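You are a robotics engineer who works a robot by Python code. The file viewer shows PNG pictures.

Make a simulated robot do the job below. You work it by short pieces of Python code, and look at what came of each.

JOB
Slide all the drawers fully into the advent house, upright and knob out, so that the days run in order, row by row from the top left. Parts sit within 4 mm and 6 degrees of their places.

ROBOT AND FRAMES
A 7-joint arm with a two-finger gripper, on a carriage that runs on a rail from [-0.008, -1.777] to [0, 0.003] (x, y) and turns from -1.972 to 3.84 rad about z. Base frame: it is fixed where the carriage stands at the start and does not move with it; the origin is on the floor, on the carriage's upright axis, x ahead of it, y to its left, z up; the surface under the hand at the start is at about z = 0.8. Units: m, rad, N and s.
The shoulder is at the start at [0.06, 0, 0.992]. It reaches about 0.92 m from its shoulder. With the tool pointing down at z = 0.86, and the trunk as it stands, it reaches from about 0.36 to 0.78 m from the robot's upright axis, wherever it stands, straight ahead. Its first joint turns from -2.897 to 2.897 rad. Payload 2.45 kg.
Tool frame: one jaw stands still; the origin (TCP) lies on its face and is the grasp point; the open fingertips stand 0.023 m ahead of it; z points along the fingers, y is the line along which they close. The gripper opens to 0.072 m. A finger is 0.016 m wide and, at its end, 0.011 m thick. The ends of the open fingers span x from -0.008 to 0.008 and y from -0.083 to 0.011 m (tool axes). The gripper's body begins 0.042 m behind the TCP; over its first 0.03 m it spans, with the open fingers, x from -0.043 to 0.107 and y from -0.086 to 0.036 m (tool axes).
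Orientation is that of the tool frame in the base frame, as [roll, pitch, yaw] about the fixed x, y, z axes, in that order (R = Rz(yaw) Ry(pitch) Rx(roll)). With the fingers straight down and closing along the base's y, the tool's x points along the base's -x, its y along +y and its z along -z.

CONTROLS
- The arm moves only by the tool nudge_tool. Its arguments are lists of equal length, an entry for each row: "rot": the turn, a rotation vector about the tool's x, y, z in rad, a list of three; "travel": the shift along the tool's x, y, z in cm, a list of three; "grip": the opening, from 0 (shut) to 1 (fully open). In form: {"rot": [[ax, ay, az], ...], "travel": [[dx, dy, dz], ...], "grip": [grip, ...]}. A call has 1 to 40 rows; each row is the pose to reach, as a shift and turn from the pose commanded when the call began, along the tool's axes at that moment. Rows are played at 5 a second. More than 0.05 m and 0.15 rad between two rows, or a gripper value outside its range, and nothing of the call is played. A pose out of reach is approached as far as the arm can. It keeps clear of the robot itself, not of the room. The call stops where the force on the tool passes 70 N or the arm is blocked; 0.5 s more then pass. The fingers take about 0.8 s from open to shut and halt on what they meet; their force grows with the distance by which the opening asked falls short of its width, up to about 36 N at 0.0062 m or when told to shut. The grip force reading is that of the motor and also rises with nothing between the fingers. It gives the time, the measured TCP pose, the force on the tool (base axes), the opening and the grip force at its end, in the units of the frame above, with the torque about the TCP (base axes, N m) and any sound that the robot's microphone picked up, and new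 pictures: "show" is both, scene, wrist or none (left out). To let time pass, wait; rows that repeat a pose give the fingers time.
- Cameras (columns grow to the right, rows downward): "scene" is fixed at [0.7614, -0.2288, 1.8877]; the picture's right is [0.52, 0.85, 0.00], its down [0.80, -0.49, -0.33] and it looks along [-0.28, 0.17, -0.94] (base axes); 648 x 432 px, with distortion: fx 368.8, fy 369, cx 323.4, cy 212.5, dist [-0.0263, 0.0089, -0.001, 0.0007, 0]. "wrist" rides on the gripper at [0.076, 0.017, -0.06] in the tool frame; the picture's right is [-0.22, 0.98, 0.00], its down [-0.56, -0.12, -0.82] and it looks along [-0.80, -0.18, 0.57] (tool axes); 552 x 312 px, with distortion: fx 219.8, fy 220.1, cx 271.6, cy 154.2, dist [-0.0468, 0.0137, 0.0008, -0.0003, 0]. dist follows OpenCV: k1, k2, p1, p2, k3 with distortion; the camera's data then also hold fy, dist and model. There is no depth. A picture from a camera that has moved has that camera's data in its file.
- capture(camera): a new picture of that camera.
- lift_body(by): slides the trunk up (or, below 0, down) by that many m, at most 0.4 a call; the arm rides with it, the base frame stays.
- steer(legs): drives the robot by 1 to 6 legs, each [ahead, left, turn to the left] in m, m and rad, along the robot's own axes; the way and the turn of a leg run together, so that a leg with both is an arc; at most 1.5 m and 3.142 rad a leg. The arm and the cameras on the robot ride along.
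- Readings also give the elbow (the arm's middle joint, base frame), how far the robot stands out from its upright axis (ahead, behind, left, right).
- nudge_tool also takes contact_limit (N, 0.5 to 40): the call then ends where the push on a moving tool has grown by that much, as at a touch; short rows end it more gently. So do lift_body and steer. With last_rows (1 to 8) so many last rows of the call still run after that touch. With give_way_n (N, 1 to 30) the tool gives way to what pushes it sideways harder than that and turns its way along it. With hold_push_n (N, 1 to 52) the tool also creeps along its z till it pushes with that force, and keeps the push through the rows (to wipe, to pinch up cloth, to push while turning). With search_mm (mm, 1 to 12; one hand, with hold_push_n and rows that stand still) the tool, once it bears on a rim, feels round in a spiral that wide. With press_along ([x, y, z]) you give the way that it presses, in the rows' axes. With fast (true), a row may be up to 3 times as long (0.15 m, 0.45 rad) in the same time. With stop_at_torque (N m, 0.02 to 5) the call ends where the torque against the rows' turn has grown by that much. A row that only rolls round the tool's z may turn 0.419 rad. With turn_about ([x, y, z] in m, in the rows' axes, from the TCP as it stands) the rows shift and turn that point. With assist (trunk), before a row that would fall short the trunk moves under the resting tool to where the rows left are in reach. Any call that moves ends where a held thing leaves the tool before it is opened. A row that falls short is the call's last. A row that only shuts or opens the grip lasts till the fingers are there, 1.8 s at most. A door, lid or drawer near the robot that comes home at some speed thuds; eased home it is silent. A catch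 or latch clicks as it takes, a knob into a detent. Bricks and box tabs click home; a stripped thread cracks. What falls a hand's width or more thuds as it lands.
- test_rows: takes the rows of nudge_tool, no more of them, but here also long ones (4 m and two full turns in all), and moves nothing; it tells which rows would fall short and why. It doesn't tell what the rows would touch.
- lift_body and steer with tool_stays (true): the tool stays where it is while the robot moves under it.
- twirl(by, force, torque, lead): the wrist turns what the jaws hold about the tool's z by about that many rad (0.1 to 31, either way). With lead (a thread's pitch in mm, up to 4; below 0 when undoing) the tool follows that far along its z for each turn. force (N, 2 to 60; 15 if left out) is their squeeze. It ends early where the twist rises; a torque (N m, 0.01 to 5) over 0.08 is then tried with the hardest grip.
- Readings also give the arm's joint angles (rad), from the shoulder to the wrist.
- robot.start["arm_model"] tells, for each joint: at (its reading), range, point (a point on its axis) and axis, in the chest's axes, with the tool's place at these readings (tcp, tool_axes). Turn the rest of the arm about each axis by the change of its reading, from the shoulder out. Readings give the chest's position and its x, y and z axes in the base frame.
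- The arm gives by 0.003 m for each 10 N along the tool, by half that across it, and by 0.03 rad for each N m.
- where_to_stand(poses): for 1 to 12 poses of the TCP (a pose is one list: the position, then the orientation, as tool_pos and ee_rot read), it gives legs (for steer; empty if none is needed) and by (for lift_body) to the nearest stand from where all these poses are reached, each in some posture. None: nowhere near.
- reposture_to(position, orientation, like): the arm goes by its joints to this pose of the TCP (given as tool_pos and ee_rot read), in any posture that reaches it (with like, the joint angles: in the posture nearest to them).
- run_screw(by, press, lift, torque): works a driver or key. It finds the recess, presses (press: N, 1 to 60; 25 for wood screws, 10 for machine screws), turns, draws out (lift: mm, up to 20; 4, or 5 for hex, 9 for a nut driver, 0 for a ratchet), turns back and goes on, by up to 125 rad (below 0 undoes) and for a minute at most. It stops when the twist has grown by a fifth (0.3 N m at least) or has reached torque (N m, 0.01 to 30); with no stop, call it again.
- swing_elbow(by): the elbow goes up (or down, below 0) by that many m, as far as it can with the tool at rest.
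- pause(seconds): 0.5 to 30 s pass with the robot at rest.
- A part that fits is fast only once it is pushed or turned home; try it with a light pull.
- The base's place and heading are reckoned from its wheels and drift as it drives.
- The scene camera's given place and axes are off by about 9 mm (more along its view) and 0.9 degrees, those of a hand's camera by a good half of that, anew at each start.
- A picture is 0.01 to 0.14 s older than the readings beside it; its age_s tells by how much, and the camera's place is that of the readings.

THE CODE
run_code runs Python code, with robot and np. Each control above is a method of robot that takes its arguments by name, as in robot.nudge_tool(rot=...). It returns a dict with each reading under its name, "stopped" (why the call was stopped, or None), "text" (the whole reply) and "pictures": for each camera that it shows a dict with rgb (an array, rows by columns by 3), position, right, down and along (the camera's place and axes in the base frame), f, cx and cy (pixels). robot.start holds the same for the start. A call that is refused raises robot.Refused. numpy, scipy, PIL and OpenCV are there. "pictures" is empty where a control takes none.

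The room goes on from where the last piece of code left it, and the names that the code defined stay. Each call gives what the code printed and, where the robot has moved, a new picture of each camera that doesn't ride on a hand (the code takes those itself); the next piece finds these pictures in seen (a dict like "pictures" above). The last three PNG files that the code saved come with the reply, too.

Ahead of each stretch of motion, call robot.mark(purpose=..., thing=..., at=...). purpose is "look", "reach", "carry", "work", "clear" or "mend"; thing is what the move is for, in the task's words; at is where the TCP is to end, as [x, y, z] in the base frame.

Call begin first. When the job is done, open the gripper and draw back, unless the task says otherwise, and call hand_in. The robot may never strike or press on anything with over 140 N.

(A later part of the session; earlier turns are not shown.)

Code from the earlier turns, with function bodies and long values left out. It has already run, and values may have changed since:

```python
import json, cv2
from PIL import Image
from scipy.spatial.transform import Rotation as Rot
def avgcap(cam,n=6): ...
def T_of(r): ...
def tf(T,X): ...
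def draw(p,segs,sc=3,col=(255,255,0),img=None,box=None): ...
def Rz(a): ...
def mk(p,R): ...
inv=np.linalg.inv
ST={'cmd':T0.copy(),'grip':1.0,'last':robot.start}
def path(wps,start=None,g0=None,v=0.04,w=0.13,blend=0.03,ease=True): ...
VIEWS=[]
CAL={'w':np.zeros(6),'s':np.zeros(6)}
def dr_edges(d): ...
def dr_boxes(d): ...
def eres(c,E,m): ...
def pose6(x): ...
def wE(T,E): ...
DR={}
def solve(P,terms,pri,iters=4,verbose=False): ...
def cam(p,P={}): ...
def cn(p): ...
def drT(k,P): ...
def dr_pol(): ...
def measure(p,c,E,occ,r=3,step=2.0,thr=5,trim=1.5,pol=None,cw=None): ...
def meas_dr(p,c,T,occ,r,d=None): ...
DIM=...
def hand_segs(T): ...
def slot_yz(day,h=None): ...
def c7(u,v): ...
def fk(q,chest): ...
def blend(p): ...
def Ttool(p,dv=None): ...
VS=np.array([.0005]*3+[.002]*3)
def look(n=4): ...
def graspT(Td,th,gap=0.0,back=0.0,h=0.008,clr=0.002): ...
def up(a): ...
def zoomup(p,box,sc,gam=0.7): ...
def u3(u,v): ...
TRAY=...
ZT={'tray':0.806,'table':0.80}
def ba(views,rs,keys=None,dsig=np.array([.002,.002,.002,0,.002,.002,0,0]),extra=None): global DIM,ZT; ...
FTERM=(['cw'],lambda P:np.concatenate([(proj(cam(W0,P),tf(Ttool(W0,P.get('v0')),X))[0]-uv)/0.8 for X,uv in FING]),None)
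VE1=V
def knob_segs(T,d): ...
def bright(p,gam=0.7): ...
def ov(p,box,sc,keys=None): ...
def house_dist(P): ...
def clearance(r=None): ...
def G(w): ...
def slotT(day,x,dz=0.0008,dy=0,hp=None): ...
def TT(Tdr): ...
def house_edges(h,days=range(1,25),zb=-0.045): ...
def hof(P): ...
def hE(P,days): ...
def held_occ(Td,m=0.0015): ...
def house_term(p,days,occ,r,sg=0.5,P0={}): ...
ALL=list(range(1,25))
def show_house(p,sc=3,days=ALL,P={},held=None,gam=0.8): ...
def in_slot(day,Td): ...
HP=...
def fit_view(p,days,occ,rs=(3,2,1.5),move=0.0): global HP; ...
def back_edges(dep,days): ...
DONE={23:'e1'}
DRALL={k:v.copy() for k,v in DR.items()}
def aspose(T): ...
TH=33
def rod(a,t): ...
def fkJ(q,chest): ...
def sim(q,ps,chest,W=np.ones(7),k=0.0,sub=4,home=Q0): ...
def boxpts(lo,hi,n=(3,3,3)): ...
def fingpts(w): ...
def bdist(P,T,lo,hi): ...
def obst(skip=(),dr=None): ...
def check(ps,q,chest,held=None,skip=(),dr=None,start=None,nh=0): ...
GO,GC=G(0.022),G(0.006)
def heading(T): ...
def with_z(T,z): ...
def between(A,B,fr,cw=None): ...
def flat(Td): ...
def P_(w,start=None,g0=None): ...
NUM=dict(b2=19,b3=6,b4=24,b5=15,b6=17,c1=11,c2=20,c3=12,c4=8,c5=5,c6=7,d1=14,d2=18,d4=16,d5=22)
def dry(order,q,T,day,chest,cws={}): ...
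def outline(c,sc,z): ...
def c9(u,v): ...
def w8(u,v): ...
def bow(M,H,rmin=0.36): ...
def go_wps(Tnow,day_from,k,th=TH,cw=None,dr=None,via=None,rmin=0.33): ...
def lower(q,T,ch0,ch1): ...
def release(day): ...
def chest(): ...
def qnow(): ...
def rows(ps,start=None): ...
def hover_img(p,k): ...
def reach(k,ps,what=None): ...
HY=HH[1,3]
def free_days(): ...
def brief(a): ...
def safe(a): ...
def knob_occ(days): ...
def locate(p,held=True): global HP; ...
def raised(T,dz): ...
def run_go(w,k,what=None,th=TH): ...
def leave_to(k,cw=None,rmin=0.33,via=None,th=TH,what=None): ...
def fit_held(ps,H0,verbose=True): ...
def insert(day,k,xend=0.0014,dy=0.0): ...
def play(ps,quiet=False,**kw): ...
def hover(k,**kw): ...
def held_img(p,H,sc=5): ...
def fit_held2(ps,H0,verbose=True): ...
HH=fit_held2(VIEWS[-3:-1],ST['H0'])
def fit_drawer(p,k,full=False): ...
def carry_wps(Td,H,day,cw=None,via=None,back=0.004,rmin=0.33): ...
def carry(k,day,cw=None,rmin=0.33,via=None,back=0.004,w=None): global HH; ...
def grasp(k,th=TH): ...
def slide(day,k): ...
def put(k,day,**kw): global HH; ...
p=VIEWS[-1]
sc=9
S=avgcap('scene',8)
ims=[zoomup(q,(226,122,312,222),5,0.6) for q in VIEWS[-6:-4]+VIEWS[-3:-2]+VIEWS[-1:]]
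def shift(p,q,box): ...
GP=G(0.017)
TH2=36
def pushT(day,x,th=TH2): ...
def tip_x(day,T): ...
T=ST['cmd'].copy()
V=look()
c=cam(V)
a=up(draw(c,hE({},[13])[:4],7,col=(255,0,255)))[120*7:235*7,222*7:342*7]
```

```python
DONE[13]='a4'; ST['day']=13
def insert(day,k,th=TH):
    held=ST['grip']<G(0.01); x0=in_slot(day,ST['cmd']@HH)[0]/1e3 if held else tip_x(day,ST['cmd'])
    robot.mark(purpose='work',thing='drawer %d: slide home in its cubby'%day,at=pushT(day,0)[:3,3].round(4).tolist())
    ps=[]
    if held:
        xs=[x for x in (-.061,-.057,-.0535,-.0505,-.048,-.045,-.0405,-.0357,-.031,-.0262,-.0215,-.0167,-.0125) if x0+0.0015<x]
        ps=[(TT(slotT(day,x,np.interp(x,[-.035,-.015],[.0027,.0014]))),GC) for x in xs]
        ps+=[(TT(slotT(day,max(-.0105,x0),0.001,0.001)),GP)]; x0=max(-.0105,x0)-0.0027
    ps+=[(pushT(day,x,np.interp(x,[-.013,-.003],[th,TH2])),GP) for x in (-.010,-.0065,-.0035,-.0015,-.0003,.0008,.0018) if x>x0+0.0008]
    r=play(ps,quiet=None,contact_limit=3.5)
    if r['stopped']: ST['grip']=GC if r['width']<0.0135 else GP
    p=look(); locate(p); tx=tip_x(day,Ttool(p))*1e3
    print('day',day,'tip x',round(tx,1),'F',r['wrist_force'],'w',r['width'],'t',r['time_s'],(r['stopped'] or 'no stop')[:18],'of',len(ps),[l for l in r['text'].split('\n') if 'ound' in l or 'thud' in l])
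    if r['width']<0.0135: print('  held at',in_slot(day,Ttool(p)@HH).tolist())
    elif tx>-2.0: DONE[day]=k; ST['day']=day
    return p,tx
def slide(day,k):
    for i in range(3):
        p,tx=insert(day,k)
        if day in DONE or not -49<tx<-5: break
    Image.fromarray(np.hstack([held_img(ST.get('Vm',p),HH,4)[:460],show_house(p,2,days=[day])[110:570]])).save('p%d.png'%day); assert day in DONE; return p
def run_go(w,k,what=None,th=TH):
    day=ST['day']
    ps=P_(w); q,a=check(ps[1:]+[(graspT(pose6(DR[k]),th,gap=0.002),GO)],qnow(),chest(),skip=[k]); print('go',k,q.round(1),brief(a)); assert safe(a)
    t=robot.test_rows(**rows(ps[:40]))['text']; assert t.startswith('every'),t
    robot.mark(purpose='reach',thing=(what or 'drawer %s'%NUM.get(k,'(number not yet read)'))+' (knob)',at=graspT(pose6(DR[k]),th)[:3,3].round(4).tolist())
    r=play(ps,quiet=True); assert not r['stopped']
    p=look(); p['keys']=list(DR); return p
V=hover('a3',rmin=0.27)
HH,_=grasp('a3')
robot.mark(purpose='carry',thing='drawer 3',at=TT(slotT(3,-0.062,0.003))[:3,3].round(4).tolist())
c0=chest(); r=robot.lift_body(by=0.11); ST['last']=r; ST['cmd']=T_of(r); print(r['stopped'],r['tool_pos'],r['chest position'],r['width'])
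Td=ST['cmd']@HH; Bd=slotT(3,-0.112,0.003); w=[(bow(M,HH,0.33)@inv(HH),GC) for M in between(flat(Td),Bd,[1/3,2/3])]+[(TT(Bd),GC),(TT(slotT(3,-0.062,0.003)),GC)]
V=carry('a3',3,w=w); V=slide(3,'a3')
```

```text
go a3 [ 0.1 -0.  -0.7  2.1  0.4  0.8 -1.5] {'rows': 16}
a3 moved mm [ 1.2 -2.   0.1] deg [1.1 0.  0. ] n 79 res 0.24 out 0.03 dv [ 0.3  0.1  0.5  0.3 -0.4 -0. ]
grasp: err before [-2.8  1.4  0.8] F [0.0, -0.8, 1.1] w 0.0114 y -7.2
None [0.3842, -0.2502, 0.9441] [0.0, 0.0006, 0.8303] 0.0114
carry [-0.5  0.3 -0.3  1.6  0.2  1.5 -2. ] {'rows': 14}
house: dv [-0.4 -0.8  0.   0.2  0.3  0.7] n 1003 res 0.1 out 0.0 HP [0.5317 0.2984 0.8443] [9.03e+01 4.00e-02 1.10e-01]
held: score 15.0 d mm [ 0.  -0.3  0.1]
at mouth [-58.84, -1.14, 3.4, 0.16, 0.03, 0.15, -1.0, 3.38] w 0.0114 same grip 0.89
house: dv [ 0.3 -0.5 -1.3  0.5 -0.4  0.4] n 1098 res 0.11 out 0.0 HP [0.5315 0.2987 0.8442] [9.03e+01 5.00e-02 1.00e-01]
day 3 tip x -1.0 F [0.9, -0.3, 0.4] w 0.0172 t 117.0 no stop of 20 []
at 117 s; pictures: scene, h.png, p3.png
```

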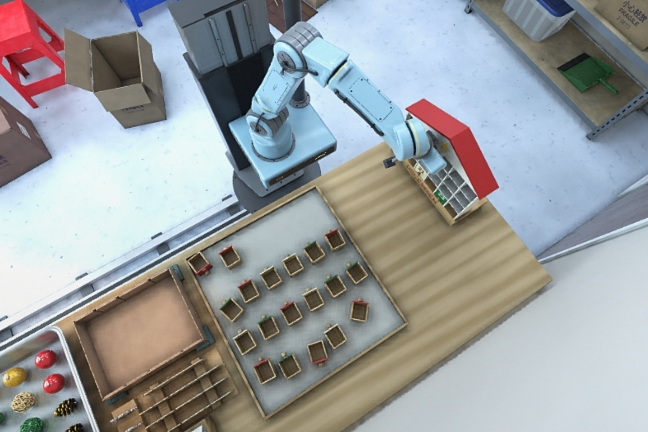

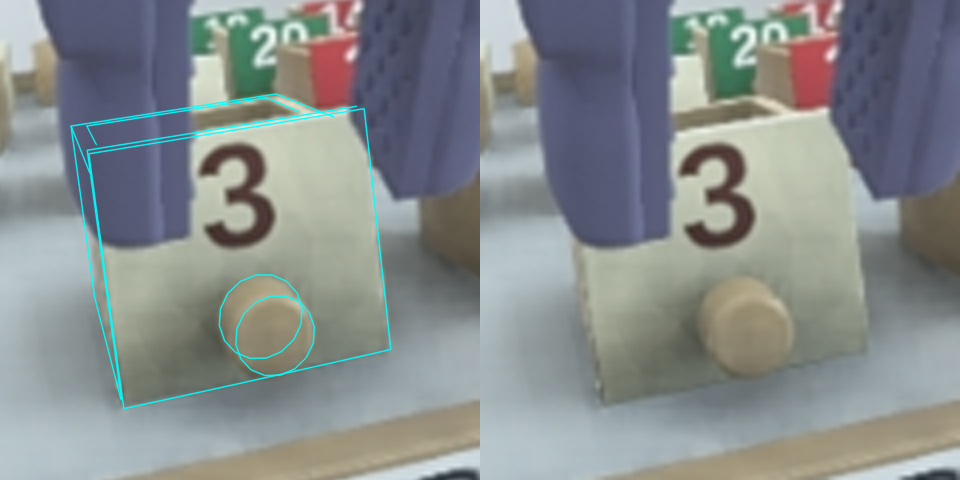

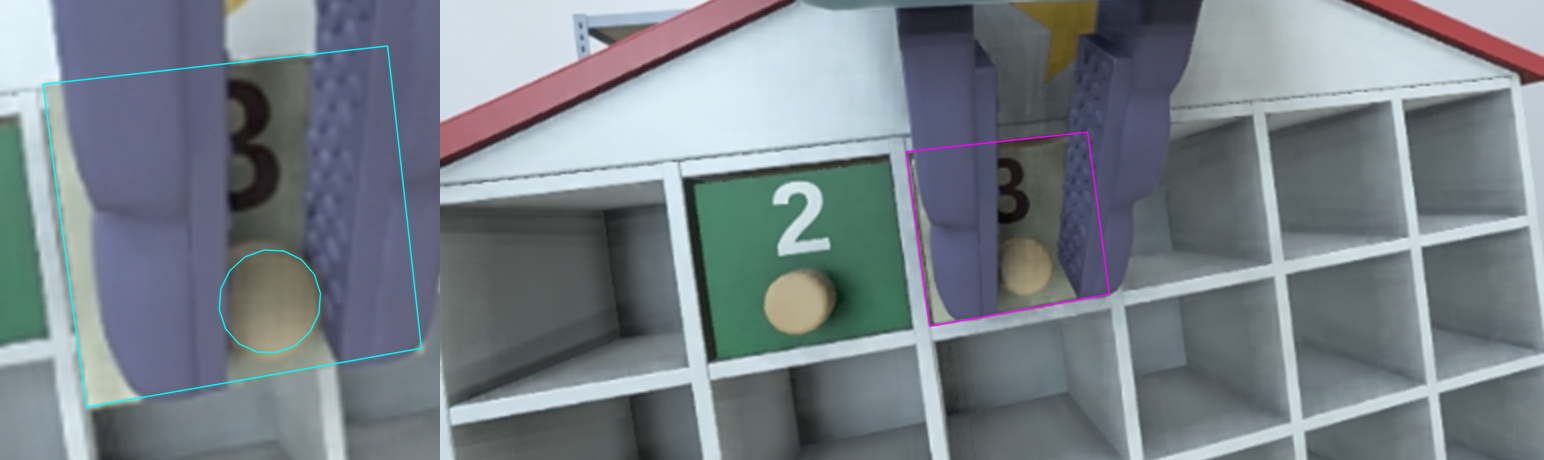

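```python
r=play([(pushT(3,x),GP) for x in (.0003,.0013,.0023,.0033)],contact_limit=3); V=look(); locate(V); print(tip_x(3,Ttool(V)))
def insert(day,k,th=TH):
    held=ST['grip']<G(0.01); x0=in_slot(day,ST['cmd']@HH)[0]/1e3 if held else tip_x(day,ST['cmd'])
    robot.mark(purpose='work',thing='drawer %d: slide home in its cubby'%day,at=pushT(day,0)[:3,3].round(4).tolist())
    ps=[]
    if held:
        xs=[x for x in (-.061,-.057,-.0535,-.0505,-.048,-.045,-.0405,-.0357,-.031,-.0262,-.0215,-.0167,-.0125) if x0+0.0015<x]
        ps=[(TT(slotT(day,x,np.interp(x,[-.035,-.015],[.0027,.0014]))),GC) for x in xs]
        ps+=[(TT(slotT(day,max(-.0105,x0),0.001,0.001)),GP)]; x0=max(-.0105,x0)-0.0027
    ps+=[(pushT(day,x,np.interp(x,[-.013,-.003],[th,TH2])),GP) for x in (-.010,-.0065,-.0035,-.0015,-.0002,.001,.0021,.0032,.0043,.0054) if x>x0+0.0008]
    r=play(ps,quiet=None,contact_limit=3.2)
    if r['stopped']: ST['grip']=GC if r['width']<0.0135 else GP
    p=look(); locate(p); tx=tip_x(day,Ttool(p))*1e3
    print('day',day,'tip x',round(tx,1),'F',r['wrist_force'],'w',r['width'],'t',r['time_s'],(r['stopped'] or 'no stop')[:18],'of',len(ps),[l for l in r['text'].split('\n') if 'ound' in l or 'thud' in l])
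    if r['width']<0.0135: print('  held at',in_slot(day,Ttool(p)@HH).tolist())
    elif tx>-2.2: DONE[day]=k; ST['day']=day
    return p,tx
V=hover('a2'); V=put('a2',9)
```

```text
t 117.9 pos [0.4978, 0.2788, 1.0078] err mm [-0.7 -3.2 -1.1] F [-0.2, -1.1, -0.7] w 0.0172 gf 0.0 q [-0.503, 0.286, -0.173, 1.574, 0.319, 1.37, -1.871] stopped in row 2: the force on the tool changed by as much as was asked; the commanded pose now lies on the row's line, as far along as the tool got
house: dv [ 0.1 -0.4 -0.9  0.4 -0.6 -0.2] n 1094 res 0.12 out 0.0 HP [0.5314 0.2989 0.844 ] [9.03e+01 5.00e-02 1.00e-01]
-0.0007600768377999424
go a2 [ 0.3  0.4 -0.8  2.1  0.9  1.  -2.3] {'rows': 18}
a2 moved mm [ 0.5 -1.8  0.1] deg [0.2 0.  0. ] n 95 res 0.15 out 0.01 dv [ 0.4  0.1  0.6 -0.   0.   0. ]
grasp: err before [1.5 0.1 1.6] F [-0.1, 0.0, 1.0] w 0.0115 y -9.1
carry [-0.5  0.3 -0.2  1.7  0.3  1.3 -2. ] {'rows': 17}
house: dv [ 0.2  0.2  0.6  0.5  1.1 -0. ] n 1119 res 0.12 out 0.01 HP [0.5314 0.2989 0.8442] [9.031e+01 5.000e-02 1.100e-01]
held: score 20.8 d mm [ 1.6 -0.3 -0.3]
at mouth [-60.2, 1.36, 2.47, -0.15, -0.0, 0.06, 1.23, 2.47] w 0.0115 same grip 0.86
house: dv [-1.1 -0.1 -0.3  1.4 -0.2  1.1] n 1185 res 0.11 out 0.0 HP [0.5314 0.2986 0.8442] [9.033e+01 4.000e-02 1.100e-01]
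day 9 tip x -53.5 F [0.4, -1.4, -0.3] w 0.0115 t 130.2 stopped in row 5:  of 23 []
  held at [-50.46, -1.21, 2.65, -0.22, 0.04, 0.06, -1.4, 2.61]
Traceback (most recent call last):
  File "code56", line 19, in <module>
    V=hover('a2'); V=put('a2',9)
                     ~~~^^^^^^^^
  File "code51", line 71, in put
    HH,_=grasp(k); carry(k,day,**kw); return slide(day,k)
                                             ~~~~~^^^^^^^
  File "code55", line 23, in slide
    Image.fromarray(np.hstack([held_img(ST.get('Vm',p),HH,4)[:460],show_house(p,2,days=[day])[110:570]])).save('p%d.png'%day); assert day in DONE; return p
                                                                                                                                      ^^^^^^^^^^^
AssertionError
at 130 s; pictures: scene, h.png, p9.png
```

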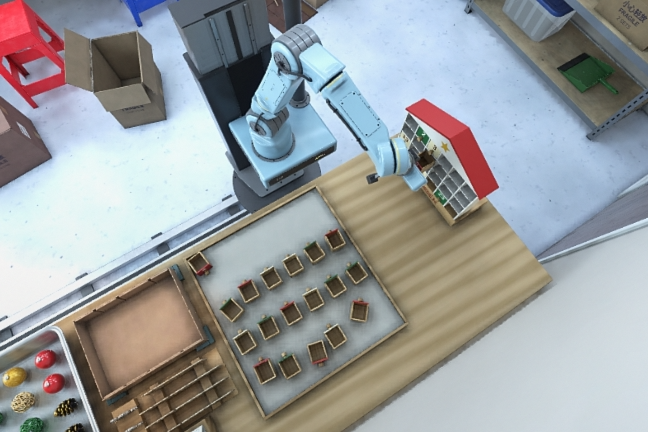

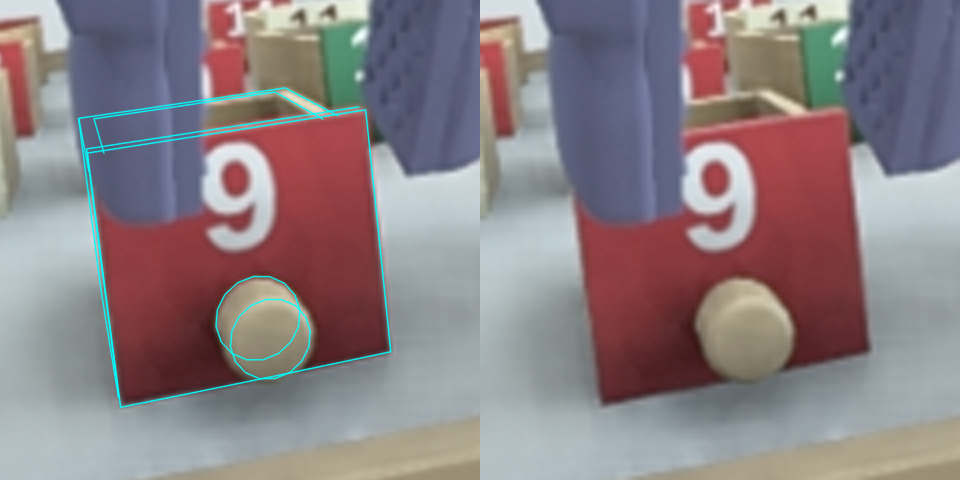

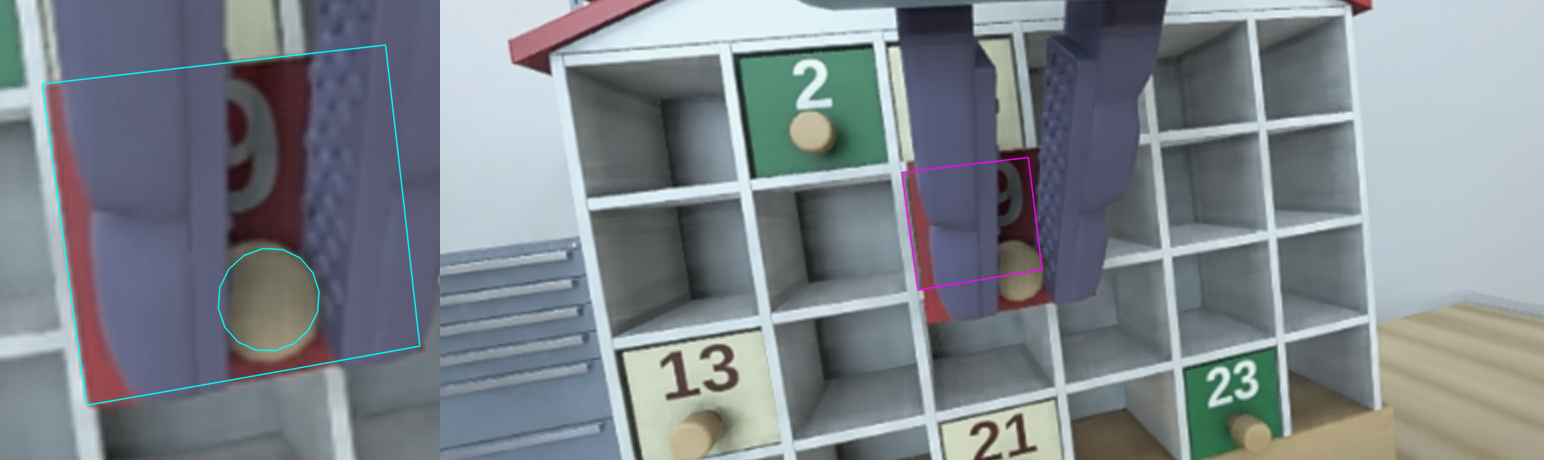

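```python
cum=np.zeros(3)
for i,p in enumerate(VIEWS):
    if 'cmd' not in p: continue
    e=(Ttool(p)[:3,3]-p['cmd'][:3,3])*1e3; st=np.abs(p['T'][:3,3]-p['cmd'][:3,3]).max()<1e-9
    cum=np.zeros(3) if st else cum+e
    print(i,p['T'][:3,3].round(3),'w',p['w'],'STOP' if st else '','e',e.round(1),'cum',cum.round(1))
```

```text
9 [0.664 0.161 0.866] w 0.0235  e [-2.4  0.3 -8.2] cum [-2.4  0.3 -8.2]
10 [0.68  0.15  0.829] w 0.0209  e [-0.3  2.5  0.2] cum [-2.7  2.8 -7.9]
11 [0.678 0.146 0.829] w 0.0111  e [-0.4 -1.1  0.7] cum [-3.1  1.7 -7.2]
12 [0.6   0.197 0.869] w 0.0111  e [ 1.1 -1.   0.9] cum [-2.   0.7 -6.4]
13 [0.602 0.223 0.875] w 0.0111  e [ 0.2  0.3 -1.1] cum [-1.8  1.1 -7.4]
14 [0.601 0.273 0.874] w 0.0111  e [ 0.2  0.7 -0.2] cum [-1.7  1.8 -7.6]
15 [0.6   0.278 0.875] w 0.0111 STOP e [ 0.1 -0.  -1.3] cum [0. 0. 0.]
16 [0.595 0.22  0.884] w 0.0215  e [-2.2 -1.3 -1. ] cum [-2.2 -1.3 -1. ]
17 [ 0.458 -0.025  0.868] w 0.0215  e [ 1.3  0.7 -2.2] cum [-0.9 -0.6 -3.2]
18 [ 0.441 -0.044  0.836] w 0.0112  e [-0.1  0.2  1.9] cum [-1.  -0.4 -1.3]
19 [0.452 0.211 1.013] w 0.0112  e [-0.1 -3.  -0.2] cum [-1.1 -3.4 -1.5]
20 [0.451 0.275 1.01 ] w 0.0112 STOP e [0.1 0.7 0.8] cum [0. 0. 0.]
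21 [0.33  0.054 0.864] w 0.0222  e [-2.9  1.3  1.8] cum [-2.9  1.3  1.8]
22 [0.342 0.049 0.827] w 0.0111  e [ 2.5 -0.8 -1.4] cum [-0.4  0.5  0.3]
23 [0.5   0.216 0.874] w 0.0111  e [-1.1  1.4  1.2] cum [-1.5  1.9  1.5]
24 [0.499 0.264 0.872] w 0.0111 STOP e [ 0.7 -1.6 -0.1] cum [0. 0. 0.]
25 [0.5   0.275 0.873] w 0.0111  e [-0.2 -1.2  0.1] cum [-0.2 -1.2  0.1]
26 [0.5   0.275 0.873] w 0.0111 STOP e [0.6 0.1 0.6] cum [0. 0. 0.]
27 [ 0.361 -0.174  0.87 ] w 0.0218  e [ 0.8  2.8 -0.4] cum [ 0.8  2.8 -0.4]
28 [ 0.381 -0.181  0.835] w 0.0112  e [-1.5 -3.  -2.5] cum [-0.7 -0.2 -2.9]
29 [0.401 0.216 0.918] w 0.0112  e [ 0.4  2.9 -1.7] cum [-0.2  2.8 -4.6]
30 [0.403 0.237 0.919] w 0.0112 STOP e [-0.6  0.8  0.3] cum [0. 0. 0.]
31 [0.4   0.273 0.919] w 0.0112 STOP e [-0.1 -0.1  0.7] cum [0. 0. 0.]
32 [0.402 0.274 0.919] w 0.0112 STOP e [-0.8 -0.8  0.5] cum [0. 0. 0.]
33 [0.402 0.274 0.919] w 0.0112 STOP e [-0.7 -0.6  0.6] cum [0. 0. 0.]
34 [0.398 0.276 0.917] w 0.0176 STOP e [0.3 0.4 1.2] cum [0. 0. 0.]
35 [ 0.361 -0.243  0.868] w 0.0218  e [ 0.5  0.9 -2.4] cum [ 0.5  0.9 -2.4]
36 [ 0.383 -0.25   0.835] w 0.0114  e [-1.6 -0.2  0.8] cum [-1.2  0.7 -1.6]
37 [0.501 0.217 1.013] w 0.0114  e [0.6 3.  0.3] cum [-0.5  3.8 -1.4]
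38 [0.498 0.279 1.008] w 0.0172  e [-0.2 -2.5 -0.3] cum [-0.7  1.3 -1.6]
39 [0.498 0.279 1.008] w 0.0172 STOP e [ 0.6 -0.7  0.9] cum [0. 0. 0.]
40 [ 0.359 -0.319  0.872] w 0.022  e [-0.2 -1.4  0.9] cum [-0.2 -1.4  0.9]
41 [ 0.383 -0.32   0.835] w 0.0115  e [2.1 0.8 0.7] cum [ 1.8 -0.6  1.6]
42 [0.5   0.216 0.967] w 0.0115  e [-1.6  0.1 -0.1] cum [ 0.2 -0.5  1.5]
43 [0.502 0.225 0.966] w 0.0115 STOP e [-0.1  0.9  0.7] cum [0. 0. 0.]
at 130 s; pictures: none, as the robot has not moved
```

```python
def insert(day,k,th=TH,gain=1.0):
    held=ST['grip']<G(0.01); s0=in_slot(day,ST['cmd']@HH); x0=s0[0]/1e3 if held else tip_x(day,ST['cmd']); dy=(1-gain)*s0[1]/1e3 if held else 0
    robot.mark(purpose='work',thing='drawer %d: slide home in its cubby'%day,at=pushT(day,0)[:3,3].round(4).tolist())
    ps=[]
    if held:
        xs=[x for x in (-.061,-.057,-.0535,-.0505,-.048,-.045,-.0405,-.0357,-.031,-.0262,-.0215,-.0167,-.0125) if x0+0.0015<x]
        if -0.0525<x0<-0.048: xs=[-.0515,-.0515,-.0498]+xs
        ps=[(TT(slotT(day,x,np.interp(x,[-.035,-.015],[.0027,.0014]),dy)),GC) for x in xs]
        ps+=[(TT(slotT(day,max(-.0105,x0),0.001,0.001)),GP)]; x0=max(-.0105,x0)-0.0027
    ps+=[(pushT(day,x,np.interp(x,[-.013,-.003],[th,TH2])),GP) for x in (-.010,-.0065,-.0035,-.0015,-.0002,.001,.0021,.0032,.0043,.0054) if x>x0+0.0008]
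    r=play(ps,quiet=None,contact_limit=3.2)
    if r['stopped']: ST['grip']=GC if r['width']<0.0135 else GP
    p=look(); locate(p); tx=tip_x(day,Ttool(p))*1e3
    print('day',day,'tip x',round(tx,1),'F',r['wrist_force'],'w',r['width'],'t',r['time_s'],(r['stopped'] or 'no stop')[:18],'of',len(ps),[l for l in r['text'].split('\n') if 'ound' in l or 'thud' in l])
    if r['width']<0.0135: print('  held at',in_slot(day,Ttool(p)@HH).tolist())
    elif tx>-2.2: DONE[day]=k; ST['day']=day; print('  side',((inv(pushT(day,0))@Ttool(p))[1,3]*1e3).round(1))
    return p,tx
def slide(day,k,gain=0.8):
    for i in range(3):
        p,tx=insert(day,k,gain=gain if i==0 else 0.9)
        if day in DONE or not -56<tx<-5: break
    Image.fromarray(np.hstack([held_img(ST.get('Vm',p),HH,4)[:460],show_house(p,2,days=[day])[110:570]])).save('p%d.png'%day); assert day in DONE; return p
def carry(k,day,cw=None,rmin=0.33,via=None,back=0.004,w=None):
    global HH
    Td=ST['cmd']@HH; dr=dict(DR); dr.pop(k)
    w=w or carry_wps(Td,HH,day,cw=cw,rmin=rmin,via=via,back=back); w=w[:-1]+[(TT(slotT(day,-0.086,0.003)),GC)]
    ps=P_(w)
    if np.linalg.norm(ps[-1][0][:3,3]-ps[-2][0][:3,3])<0.003: ps=ps[:-1]
    ps+=[(TT(slotT(day,x,0.003)),GC) for x in (-.077,-.071,-.066,-.062)]
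    q,a=check(ps,qnow(),chest(),held=HH,dr=dr,nh=2); print('carry',q.round(1),brief(a)); assert safe(a)
    t=robot.test_rows(**rows(ps[:39]+([(TT(slotT(day,0)),GC)] if len(ps)<40 else [])))['text']; assert t.startswith('every'),t
    robot.mark(purpose='carry',thing='drawer %d'%day,at=TT(slotT(day,-0.062,0.003))[:3,3].round(4).tolist())
    r=play(ps,quiet=True); assert not r['stopped']; DR.pop(k); NUM[k]=day
    p=look(); res,n=locate(p); HH=fit_held2([ST['Vg'],p],ST['H0']); s=in_slot(day,Ttool(p)@HH); ST['Vm']=p
    a,b=[up(q['rgb'])[132:200,281:298].astype(float).mean(2) for q in (ST['Vg'],p)]
    print('at mouth',s.tolist(),'w',r['width'],'same grip',np.corrcoef(a[8:35].ravel(),b[8:35].ravel())[0,1].round(2))
    assert res<0.3 and n>150 and np.abs(s[1:3]-[0,3]).max()<4 and r['width']>0.0095
    return p
def mix(A,B,f): return mk(A[:3,3]*(1-f)+B[:3,3]*f,A[:3,:3]@Rot.from_rotvec(f*Rot.from_matrix(A[:3,:3].T@B[:3,:3]).as_rotvec()).as_matrix())
def grasp(k,th=TH):
    Td=pose6(DR[k]); p=VIEWS[-1]; ST['cmd']=mix(p['cmd'],Ttool(p),0.55)
    r=play(path([(graspT(Td,th,gap=0.0035,back=0.012,clr=0.003),GO),(graspT(Td,th,gap=0.002,clr=0.0027),G(0.021))],v=0.016,blend=0.008),quiet=True); assert not r['stopped']
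    Tg=graspT(Td,th,gap=0.0003,clr=0.0027); Tr=T_of(r); e=Td[:3,:3].T@(Tr[:3,3]-ST['cmd'][:3,3])
    ST['cmd']=mix(ST['cmd'],Tr,0.4); Tm=mix(ST['cmd'],Tg,0.7)
    r=play([(Tm,G(0.0205)),(Tg,G(0.0165)),(Tg,GC)],quiet=True); p=look(); ST['Vg']=p
    H=inv(Ttool(p))@Td; print('grasp: err before',(e*1e3).round(1),'after',(Td[:3,:3].T@(Ttool(p)[:3,3]-Tg[:3,3])*1e3).round(1),'F',r['wrist_force'],'w',r['width'])
    yaw=np.arcsin(H[1,0]); H=H@mk([0,0,0],Rz(-0.6*yaw)); H[1,3]=HY; ST['H0']=H
    assert 0.0095<r['width']<0.0135
    return H,p
HY=-0.0064
V=slide(9,'a2',gain=1.0)
```

```text
house: dv [ 0.2 -0.2  0.   0.8 -0.6 -0.3] n 1390 res 0.13 out 0.0 HP [0.5314 0.2987 0.8442] [9.034e+01 5.000e-02 1.100e-01]
day 9 tip x -1.0 F [0.2, -1.0, 0.2] w 0.0172 t 134.8 stopped in row 20: of 23 []
  side 0.0
at 135 s; pictures: scene, p9.png
```

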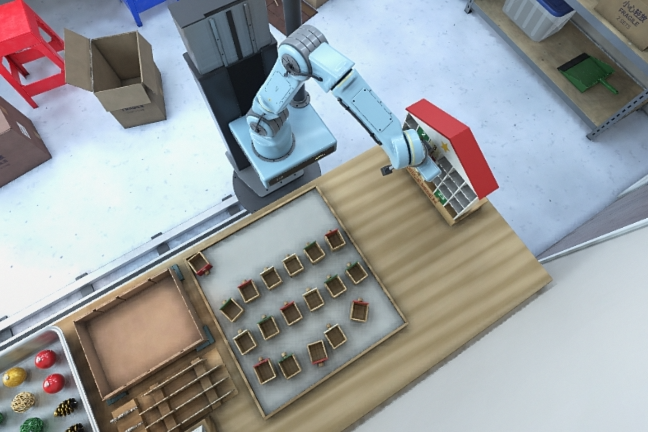

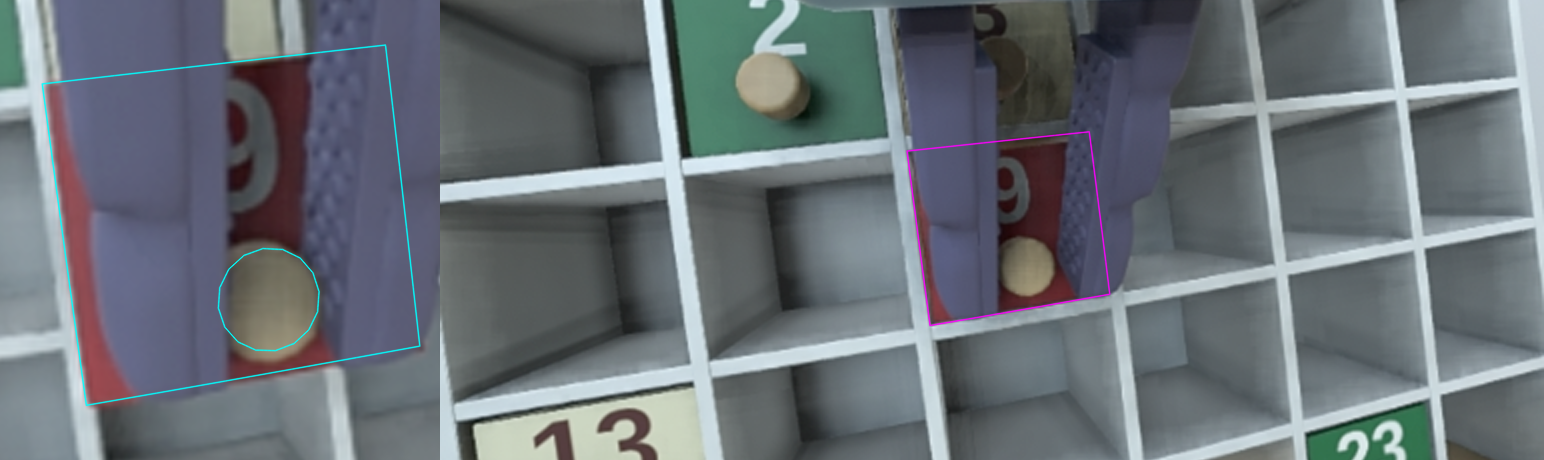

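```python
def do(k,**kw):
    p=hover(k,**kw); h=hover_img(p,k)[::2,::2]
    try: put(k,NUM[k],**kw)
    finally: Image.fromarray(h).save('h.png')
    a=np.array(Image.open('p%d.png'%NUM[k]))[:,440:]; hh=np.zeros((460,480,3),np.uint8); hh[110:350]=h
    import os; os.remove('h.png'); Image.fromarray(np.hstack([hh,a])).save('p%d.png'%NUM[k])
do('b2'); do('b3')
```

```text
go b2 [ 0.2  0.5 -0.7  1.9  1.   0.9 -1.9] {'rows': 17}
b2 moved mm [ 1.7 -1.7  0.1] deg [0.1 0.  0. ] n 90 res 0.17 out 0.03 dv [ 0.2  0.   0.3  0.6 -0.6 -0.4]
grasp: err before [ 0.1 -1.8 -1.7] after [-2.4 -1.  -1.9] F [-0.4, -0.9, 0.2] w 0.011
carry [-0.4  0.2 -0.1  2.2  0.6  0.9 -2.1] {'rows': 20}
house: dv [ 0.2  0.6 -0.3 -0.1 -1.3  0.2] n 509 res 0.14 out 0.02 HP [0.5316 0.2988 0.8438] [9.034e+01 5.000e-02 1.100e-01]
held: score 20.0 d mm [-0.8  0.   0.1]
at mouth [-63.18, -3.93, 4.28, -0.23, -0.0, 0.17, -4.13, 4.28] w 0.011 same grip 0.93
house: dv [-0.2  1.3  0.5 -0.  -0.3 -0.7] n 554 res 0.14 out 0.02 HP [0.532  0.2986 0.8437] [9.037e+01 5.000e-02 1.100e-01]
day 19 tip x -53.2 F [-0.2, -0.5, -0.4] w 0.011 t 147.2 stopped in row 6:  of 24 []
  held at [-49.02, -0.61, 2.63, -0.25, -0.02, 0.19, -0.82, 2.64]
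house: dv [ 0.2 -0.8  0.1  1.5  1.  -0.1] n 410 res 0.17 out 0.05 HP [0.5317 0.2986 0.8437] [9.037e+01 5.000e-02 1.200e-01]
day 19 tip x -0.5 F [0.6, -0.7, 0.1] w 0.0173 t 151.7 stopped in row 20: of 22 []
  side 0.4
go b3 [ 0.1  0.4 -0.6  2.1  1.   0.7 -1.8] {'rows': 16}
b3 moved mm [ 0.6 -0.9  0.2] deg [1.5 0.  0. ] n 83 res 0.25 out 0.05 dv [ 0.6  0.   0.9 -0.6  0.4  0.7]
grasp: err before [-0.6 -1.8  1.2] after [ 0.2  1.  -0.6] F [0.9, 0.1, 0.4] w 0.0117
carry [-0.3  0.7 -0.2  0.9  0.1  1.8 -2. ] {'rows': 19}
house: dv [-0.3 -0.6  0.7 -2.6 -0.1 -1.1] n 701 res 0.11 out 0.0 HP [0.5315 0.2984 0.8438] [9.031e+01 4.000e-02 1.000e-01]
held: score 10.9 d mm [ 0.4  -0.15 -1.  ]
at mouth [-61.52, -1.3, 5.75, -0.03, -0.21, 0.01, -1.33, 5.94] w 0.011 same grip 0.81
house: dv [-0.1 -0.1  0.4  1.2 -0.7  1.5] n 656 res 0.11 out 0.0 HP [0.5315 0.2983 0.8438] [9.033e+01 5.000e-02 1.000e-01]
day 6 tip x -54.2 F [-0.5, 0.2, -0.7] w 0.011 t 163.4 stopped in row 6:  of 23 []
  held at [-51.27, 0.21, 2.76, -0.17, -0.27, 0.03, 0.06, 2.99]
house: dv [0.6 0.6 0.5 1.2 1.3 1.5] n 516 res 0.12 out 0.01 HP [0.5317 0.2984 0.8439] [9.036e+01 4.000e-02 1.000e-01]
day 6 tip x -0.6 F [-0.6, -1.2, -0.7] w 0.0175 t 168.1 stopped in row 21: of 23 []
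  side -0.1
at 168 s; pictures: scene, p19.png, p6.png
```

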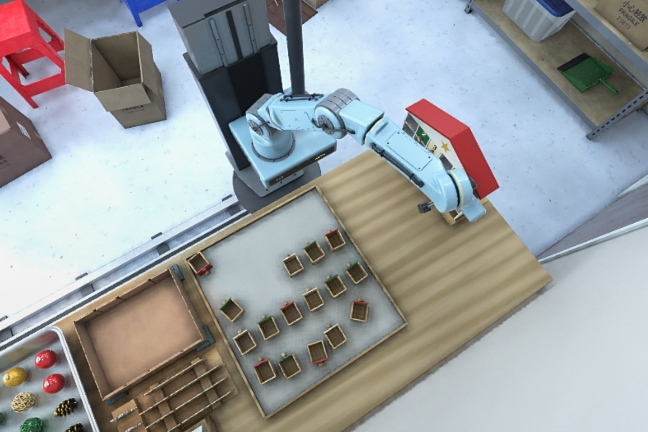

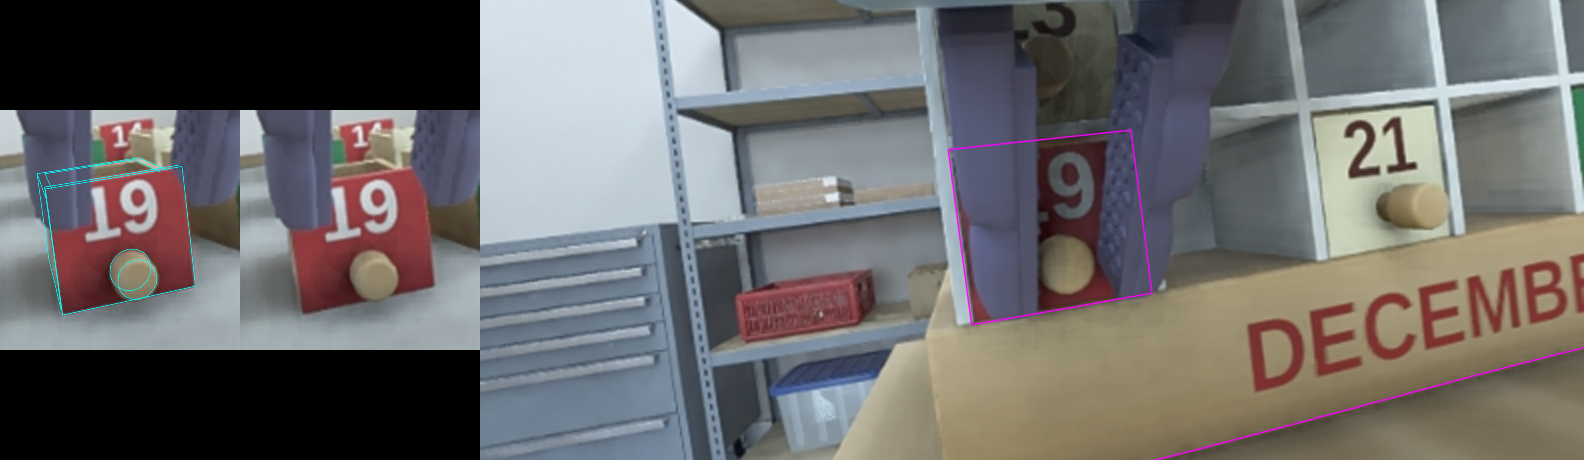

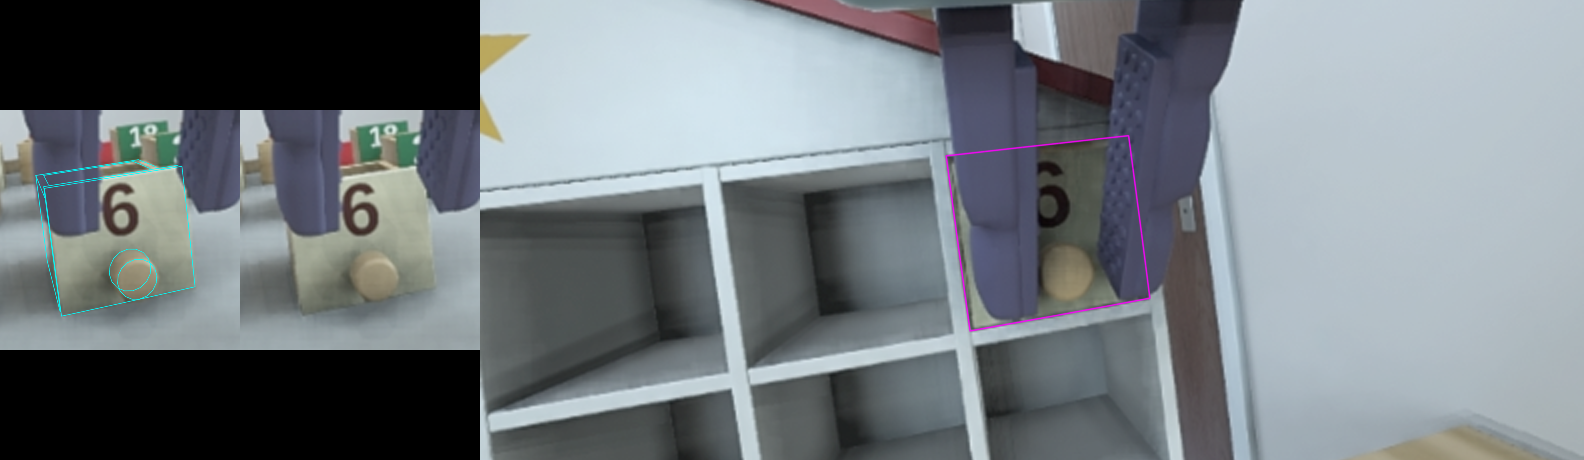

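```python
HOV=[p for p in VIEWS if 'keys' in p]; print([(p['id'],len(p['keys'])) for p in HOV])
USED={'a5':-1.1,'a6':-1.2,'a4':0.5-0.3,'a3':1.1,'a2':0.2,'b2':0.1,'b3':1.5}
def refit(views,keys,rs=(2.5,2,1.5,1.5),cal=False):
    for r_ in rs:
        P={};pri={};terms=[]
        if cal: P['cw']=CAL['w'].copy(); pri['cw']=(CAL['w'].copy(),np.array([.0005,.0005,.0007,.002,.002,.002])); terms.append(FTERM); P['z']=np.array([ZT['tray'],ZT['table']]); pri['z']=(P['z'].copy(),0.001)
        for k in keys: P[k]=DRALL[k].copy(); pri[k]=(DR0[k],np.array([.002,.002,0,.025,0,0]) if k!='a1' else np.array([.004,.004,.006,.05,.05,.2]))
        for p in views:
            ks=p['keys']; occ=[(pose6(DRALL[k]),lo,hi) for k in ks for lo,hi in dr_boxes(DIM)]+TRAY; c=cam(p); P[p['id']]=p['dv'].copy(); pri[p['id']]=(0,VS*1.3)
            for k in ks:
                dist=np.linalg.norm(c['position']-DRALL[k][:3])
                if k not in keys or dist>0.34: continue
                m=meas_dr(p,c,pose6(DRALL[k]),occ,r_*(1.5 if dist<0.2 else 1))
                if m is None: continue
                C_=tf(inv(pose6(DRALL[k])),c['position'])[0]; drop=[0,12,10,11] if C_[0]<0 else [10,11,12]
                if abs(C_[1])<0.036: drop+=[5,6,13,14,16,17]
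                keep=~np.isin(m['I'],drop); m={a:(b[keep] if a!='n' else b) for a,b in m.items()}
                if len(m['I'])>5: terms.append((cn(p)+[k,'z'],(lambda P,p=p,k=k,m=m:eres(cam(p,P),wE(drT(k,P),dr_edges(DIM)),m)/0.7),0.8))
        P,C=solve(P,terms,pri,2)
        for p in views: p['dv']=P[p['id']]
        if cal: CAL['w']=P['cw']; ZT['tray'],ZT['table']=P['z']
        for k in keys:
            DRALL[k]=P[k]
            if cal and k!='a1': DRALL[k][2]=ZT['table' if k in('a6','e1') else 'tray']
    return P,C
DR0={k:v.copy() for k,v in DRALL.items()}; VE1['keys']=list(DRALL); CALW0=CAL['w'].copy()
HOV=[p for p in VIEWS if 'keys' in p]
P,C=refit(HOV,list(DRALL),rs=(3,2.5,2,1.5,1.5),cal=True); print(CALW0.round(4),CAL['w'].round(4),ZT)
for k in DRALL: print(k,((DRALL[k]-DR0[k])[:3]*1e3).round(1),np.rad2deg(DRALL[k]-DR0[k])[3:].round(1),'sd',np.rad2deg(C[k][3]).round(2),USED.get(k,''))
```

```text
[('v17', 23), ('v21', 22), ('v27', 21), ('v35', 20), ('v40', 19), ('v45', 18), ('v50', 17)]
[-0.0024 -0.0032  0.011   0.0084  0.0015  0.0025] [-0.0026 -0.0036  0.0112  0.005   0.0034  0.0018] {'tray': np.float64(0.8081237233945177), 'table': np.float64(0.8009757872832635)}
a1 [ 2.9  2.1 -2.4] [ 2.4  0.  -4.3] sd 0.18 
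a2 [ 1.5 -0.6  0.6] [0.4 0.  0. ] sd 0.16 0.2
a3 [ 0.9 -0.8  0.6] [0.8 0.  0. ] sd 0.2 1.1
a4 [-0.1 -1.   0.6] [-0.2  0.   0. ] sd 0.21 0.2
a5 [-1.6 -1.8  0.6] [-0.2  0.   0. ] sd 0.54 -1.1
a6 [-1.2 -0.4  0.7] [-0.9  0.   0. ] sd 0.29 -1.2
b1 [0.2 0.6 0.6] [-0.6  0.   0. ] sd 0.2 
b2 [ 1.2 -0.4  0.6] [-0.3  0.   0. ] sd 0.4 0.1
b3 [ 0.3 -1.   0.6] [-0.  0.  0.] sd 0.16 1.5
b4 [-0.3 -0.8  0.6] [-0.1  0.   0. ] sd 0.12 
b5 [-0.3 -1.5  0.6] [0.7 0.  0. ] sd 0.14 
b6 [-0.3 -1.8  0.6] [0.3 0.  0. ] sd 0.16 
c1 [ 0.9 -0.7  0.6] [0.2 0.  0. ] sd 0.57 
c2 [-0.3 -0.2  0.6] [0.2 0.  0. ] sd 0.6 
c3 [ 1.7 -0.8  0.6] [0.2 0.  0. ] sd 0.36 
c4 [ 1.4 -1.   0.6] [1.6 0.  0. ] sd 0.31 
c5 [ 0.8 -0.7  0.6] [0.2 0.  0. ] sd 0.37 
c6 [-0.1 -1.3  0.6] [0.2 0.  0. ] sd 0.32 
d1 [0.  0.  0.6] [0. 0. 0.] sd 1.43 
d2 [0.  0.  0.6] [0. 0. 0.] sd 1.43 
d3 [0.  0.  0.6] [0. 0. 0.] sd 1.43 
d4 [0.  0.  0.6] [0. 0. 0.] sd 1.43 
d5 [-0.2 -0.5  0.6] [-0.6  0.   0. ] sd 0.59 
e1 [-0.4 -1.   0.7] [0. 0. 0.] sd 0.37
at 168 s; pictures: none, as the robot has not moved
```

```python
CAL['w']=CALW0.copy(); ZT.update(tray=0.8077,table=0.8003)
for k in DRALL:
    if k!='a1': DRALL[k][2]=ZT['table' if k in('a6','e1') else 'tray']
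def hover(k,**kw):
    p=leave_to(k,**kw); return measure_hover(p,k)
def measure_hover(p,k):
    old=DR[k].copy(); res,out=fit_drawer(p,k); assert res<0.45 and out<0.25
    if np.linalg.norm(DR[k][:2]-old[:2])>0.005: print('THE DRAWER HAS MOVED'); Image.fromarray(hover_img(p,k)).save('h.png'); raise AssertionError
    hv=[q for q in VIEWS if 'keys' in q and k in q['keys'] and np.linalg.norm(cam(q)['position']-DR[k][:3])<0.33][-6:]
    if not any(q is p for q in hv): hv.append(p)
    ks=[j for j in DRALL if any(j in q['keys'] and np.linalg.norm(cam(q)['position']-DRALL[j][:3])<0.3 for q in hv)]
    single=DR[k].copy(); DRALL[k]=single.copy(); P,C=refit(hv,ks,rs=(2,1.5,1.5))
    for j in DR: DR[j]=DRALL[j].copy()
    print('  multi-view: d mm',((DR[k]-single)[:2]*1e3).round(1),'yaw',np.rad2deg(DR[k]-single)[3].round(2),'sd',np.rad2deg(C[k][3]).round(2),'views',len(hv),'dv',(p['dv']*1e3).round(1))
    ST['cmd']=Ttool(p); Image.fromarray(hover_img(p,k)).save('h.png'); return p
def grasp(k,th=TH):
    Td=pose6(DR[k]); p=VIEWS[-1]; ST['cmd']=mix(p['cmd'],Ttool(p),0.55)
    r=play(path([(graspT(Td,th,gap=0.0035,back=0.012,clr=0.003),GO),(graspT(Td,th,gap=0.002,clr=0.0027),G(0.021))],v=0.016,blend=0.008),quiet=True); assert not r['stopped']
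    Tg=graspT(Td,th,gap=0.0,clr=0.0027); Tr=T_of(r); e=Td[:3,:3].T@(Tr[:3,3]-ST['cmd'][:3,3])
    ST['cmd']=mix(ST['cmd'],Tr,0.4); Tm=mix(ST['cmd'],Tg,0.7)
    r=play([(Tm,G(0.0205)),(Tg,G(0.0165)),(Tg,GC)],quiet=True); p=look(); ST['Vg']=p
    H=inv(Ttool(p))@Td; print('grasp: err before',(e*1e3).round(1),'after',(Td[:3,:3].T@(Ttool(p)[:3,3]-Tg[:3,3])*1e3).round(1),'F',r['wrist_force'],'w',r['width'])
    yaw=np.arcsin(H[1,0]); dl=HY-H[1,3]; H=H@mk([0,0,0],Rz(-yaw+0.2*(yaw-dl/0.045))); H[1,3]=HY; ST['H0']=H
    assert 0.0095<r['width']<0.0135
    return H,p
def carry(k,day,cw=None,rmin=0.33,via=None,back=0.004,w=None):
    global HH
    Td=ST['cmd']@HH; dr=dict(DR); dr.pop(k)
    w=w or carry_wps(Td,HH,day,cw=cw,rmin=rmin,via=via,back=back); w=w[:-1]+[(TT(slotT(day,-0.088,0.003)),GC)]
    ps=P_(w)
    if np.linalg.norm(ps[-1][0][:3,3]-ps[-2][0][:3,3])<0.003: ps=ps[:-1]
    ps+=[(TT(slotT(day,x,0.003)),GC) for x in (-.080,-.075,-.071)]
    q,a=check(ps,qnow(),chest(),held=HH,dr=dr,nh=2); print('carry',q.round(1),brief(a)); assert safe(a)
    t=robot.test_rows(**rows(ps[:39]+([(TT(slotT(day,0)),GC)] if len(ps)<40 else [])))['text']; assert t.startswith('every'),t
    robot.mark(purpose='carry',thing='drawer %d'%day,at=TT(slotT(day,-0.055,0.003))[:3,3].round(4).tolist())
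    r=play(ps,quiet=True); assert not r['stopped']; DR.pop(k); NUM[k]=day
    p=look(); res,n=locate(p); HH=fit_held2([ST['Vg'],p],ST['H0']); s=in_slot(day,Ttool(p)@HH); ST['Vm']=p
    a,b=[up(q['rgb'])[132:200,281:298].astype(float).mean(2) for q in (ST['Vg'],p)]
    print('run-in',s.tolist(),'w',r['width'],'same grip',np.corrcoef(a[8:35].ravel(),b[8:35].ravel())[0,1].round(2))
    assert res<0.3 and n>150 and np.abs(s[1:3]-[0,3]).max()<6 and r['width']>0.0095
    r=play([(TT(slotT(day,x,0.0028)),GC) for x in (-.067,-.063,-.059,-.0555) if x>s[0]/1e3+0.001],quiet=True,contact_limit=3.2)
    p=look(); locate(p); print('at mouth',in_slot(day,Ttool(p)@HH).tolist())
    return p
def insert(day,k,th=TH,gain=1.0):
    held=ST['grip']<G(0.01); s0=in_slot(day,ST['cmd']@HH); x0=s0[0]/1e3 if held else tip_x(day,ST['cmd']); dy=(1-gain)*s0[1]/1e3 if held else 0
    robot.mark(purpose='work',thing='drawer %d: slide home in its cubby'%day,at=pushT(day,0)[:3,3].round(4).tolist())
    ps=[]
    if held:
        xs=[x for x in (-.057,-.0535,-.0515,-.0497,-.0478,-.045,-.0405,-.0357,-.031,-.0262,-.0215,-.0167,-.0125) if x0+0.001<x]
        if -0.0518<x0<-0.048: xs=[-.0515,-.0515]+xs
        ps=[(TT(slotT(day,x,np.interp(x,[-.035,-.015],[.0027,.0014]),dy)),GC) for x in xs]
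        ps+=[(TT(slotT(day,max(-.0105,x0),0.001,0.001)),GP)]; x0=max(-.0105,x0)-0.0027
    ps+=[(pushT(day,x,np.interp(x,[-.013,-.003],[th,TH2])),GP) for x in (-.010,-.0065,-.0037,-.002,-.0007,.0005,.0016,.0027,.0038) if x>x0+0.0008]
    r=play(ps,quiet=None,contact_limit=3.2)
    if r['stopped']: ST['grip']=GC if r['width']<0.0135 else GP
    p=look(); locate(p); tx=tip_x(day,Ttool(p))*1e3
    print('day',day,'tip x',round(tx,1),'F',r['wrist_force'],'w',r['width'],'t',r['time_s'],(r['stopped'] or 'no stop')[:18],'of',len(ps),[l for l in r['text'].split('\n') if 'ound' in l or 'thud' in l])
    if r['width']<0.0135: print('  held at',in_slot(day,Ttool(p)@HH).tolist())
    elif tx>-2.2: DONE[day]=k; ST['day']=day; print('  side',((inv(pushT(day,0))@Ttool(p))[1,3]*1e3).round(1))
    return p,tx
def locate(p,held=True):
    global HP
    H0=HP.copy(); occ=(held_occ(Ttool(p)@HH) if held else [])+knob_occ(DONE)
    for r_ in (4,2.5,1.5,1.5):
        P={p['id']:p['dv'].copy(),'hp':HP.copy()}; pri={p['id']:(0,VS),'hp':(H0,np.array([.0003,.0003,.0002,.001,.0005,.0005]))}
        t,m=house_term(p,ALL,occ,r_); P,C=solve(P,[t],pri,2); p['dv']=P[p['id']]; HP=P['hp']
    res=np.abs(t[1](P)*.5); ST['cmd']=Ttool(p); p['HP']=HP.copy(); p['done']=list(DONE)
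    if np.median(res)>0.2 or (res>.8).mean()>0.08 or np.abs(p['dv'][:3]).max()>0.0018 or len(res)<300: print('house: dv',(p['dv']*1e3).round(1),'n',len(res),'res',np.median(res).round(2),'out',(res>.8).mean().round(2),'HP',HP[:3].round(4),np.rad2deg(HP[3:]).round(2))
    return np.median(res),len(res)
do('b4'); do('b5'); print(HP)
```

```text
go b4 [ 0.   0.3 -0.5  2.2  1.1  0.5 -1.6] {'rows': 16}
b4 moved mm [-0.4 -0.9  0.2] deg [0.6 0.  0. ] n 87 res 0.31 out 0.06 dv [ 0.8  0.   1.3 -0.3  0.8  0.3]
  multi-view: d mm [ 0.3 -0.3] yaw -0.19 sd 0.12 views 6 dv [ 1.  -0.2  0.9 -1.6  1.2 -1.6]
grasp: err before [3.6 1.5 0.1] after [ 0.9 -0.6 -0.5] F [-0.2, 0.2, -0.1] w 0.0113
carry [-0.2  0.7 -0.1  1.3  0.3  1.4 -2.1] {'rows': 18}
held: score 13.8 d mm [ 0.8  0.  -0. ]
run-in [-70.59, 0.16, 2.09, -0.07, -0.07, -0.02, 0.1, 2.15] w 0.0113 same grip 0.9
at mouth [-54.36, 0.74, 2.4, -0.03, -0.05, -0.03, 0.71, 2.44]
day 24 tip x -0.8 F [-0.4, -0.5, -0.6] w 0.0172 t 184.3 stopped in row 20: of 21 []
  side 0.5
go b5 [-0.1  0.2 -0.4  2.2  1.1  0.4 -1.6] {'rows': 15}
b5 moved mm [ 0.5  0.1 -0. ] deg [-0.7  0.   0. ] n 98 res 0.16 out 0.0 dv [-0.1 -0.  -0.1 -0.1  1.4 -0.1]
  multi-view: d mm [-0.3 -0.2] yaw 0.36 sd 0.17 views 6 dv [-0.  -0.1 -0.1  2.   1.1 -1.1]
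grasp: err before [-1.   2.1 -1.4] after [ 1.1 -0.1 -1.4] F [0.8, 0.5, 0.1] w 0.0111
carry [-0.3  0.3 -0.1  1.8  0.4  1.2 -2.1] {'rows': 18}
held: score 21.5 d mm [ 1.2  0.  -0.3]
run-in [-71.0, 1.52, 3.49, -0.28, -0.04, 0.3, 1.27, 3.53] w 0.0111 same grip 0.83
at mouth [-55.86, -0.03, 2.56, 0.11, 0.07, -0.3, 0.07, 2.5]
day 15 tip x -0.8 F [0.6, -0.5, 1.0] w 0.0172 t 199.9 stopped in row 19: of 22 []
  side -0.8
[5.31756028e-01 2.98812676e-01 8.44249184e-01 1.57893203e+00
 1.04000951e-03 1.75797422e-03]
at 200 s; pictures: scene, p24.png, p15.png
```

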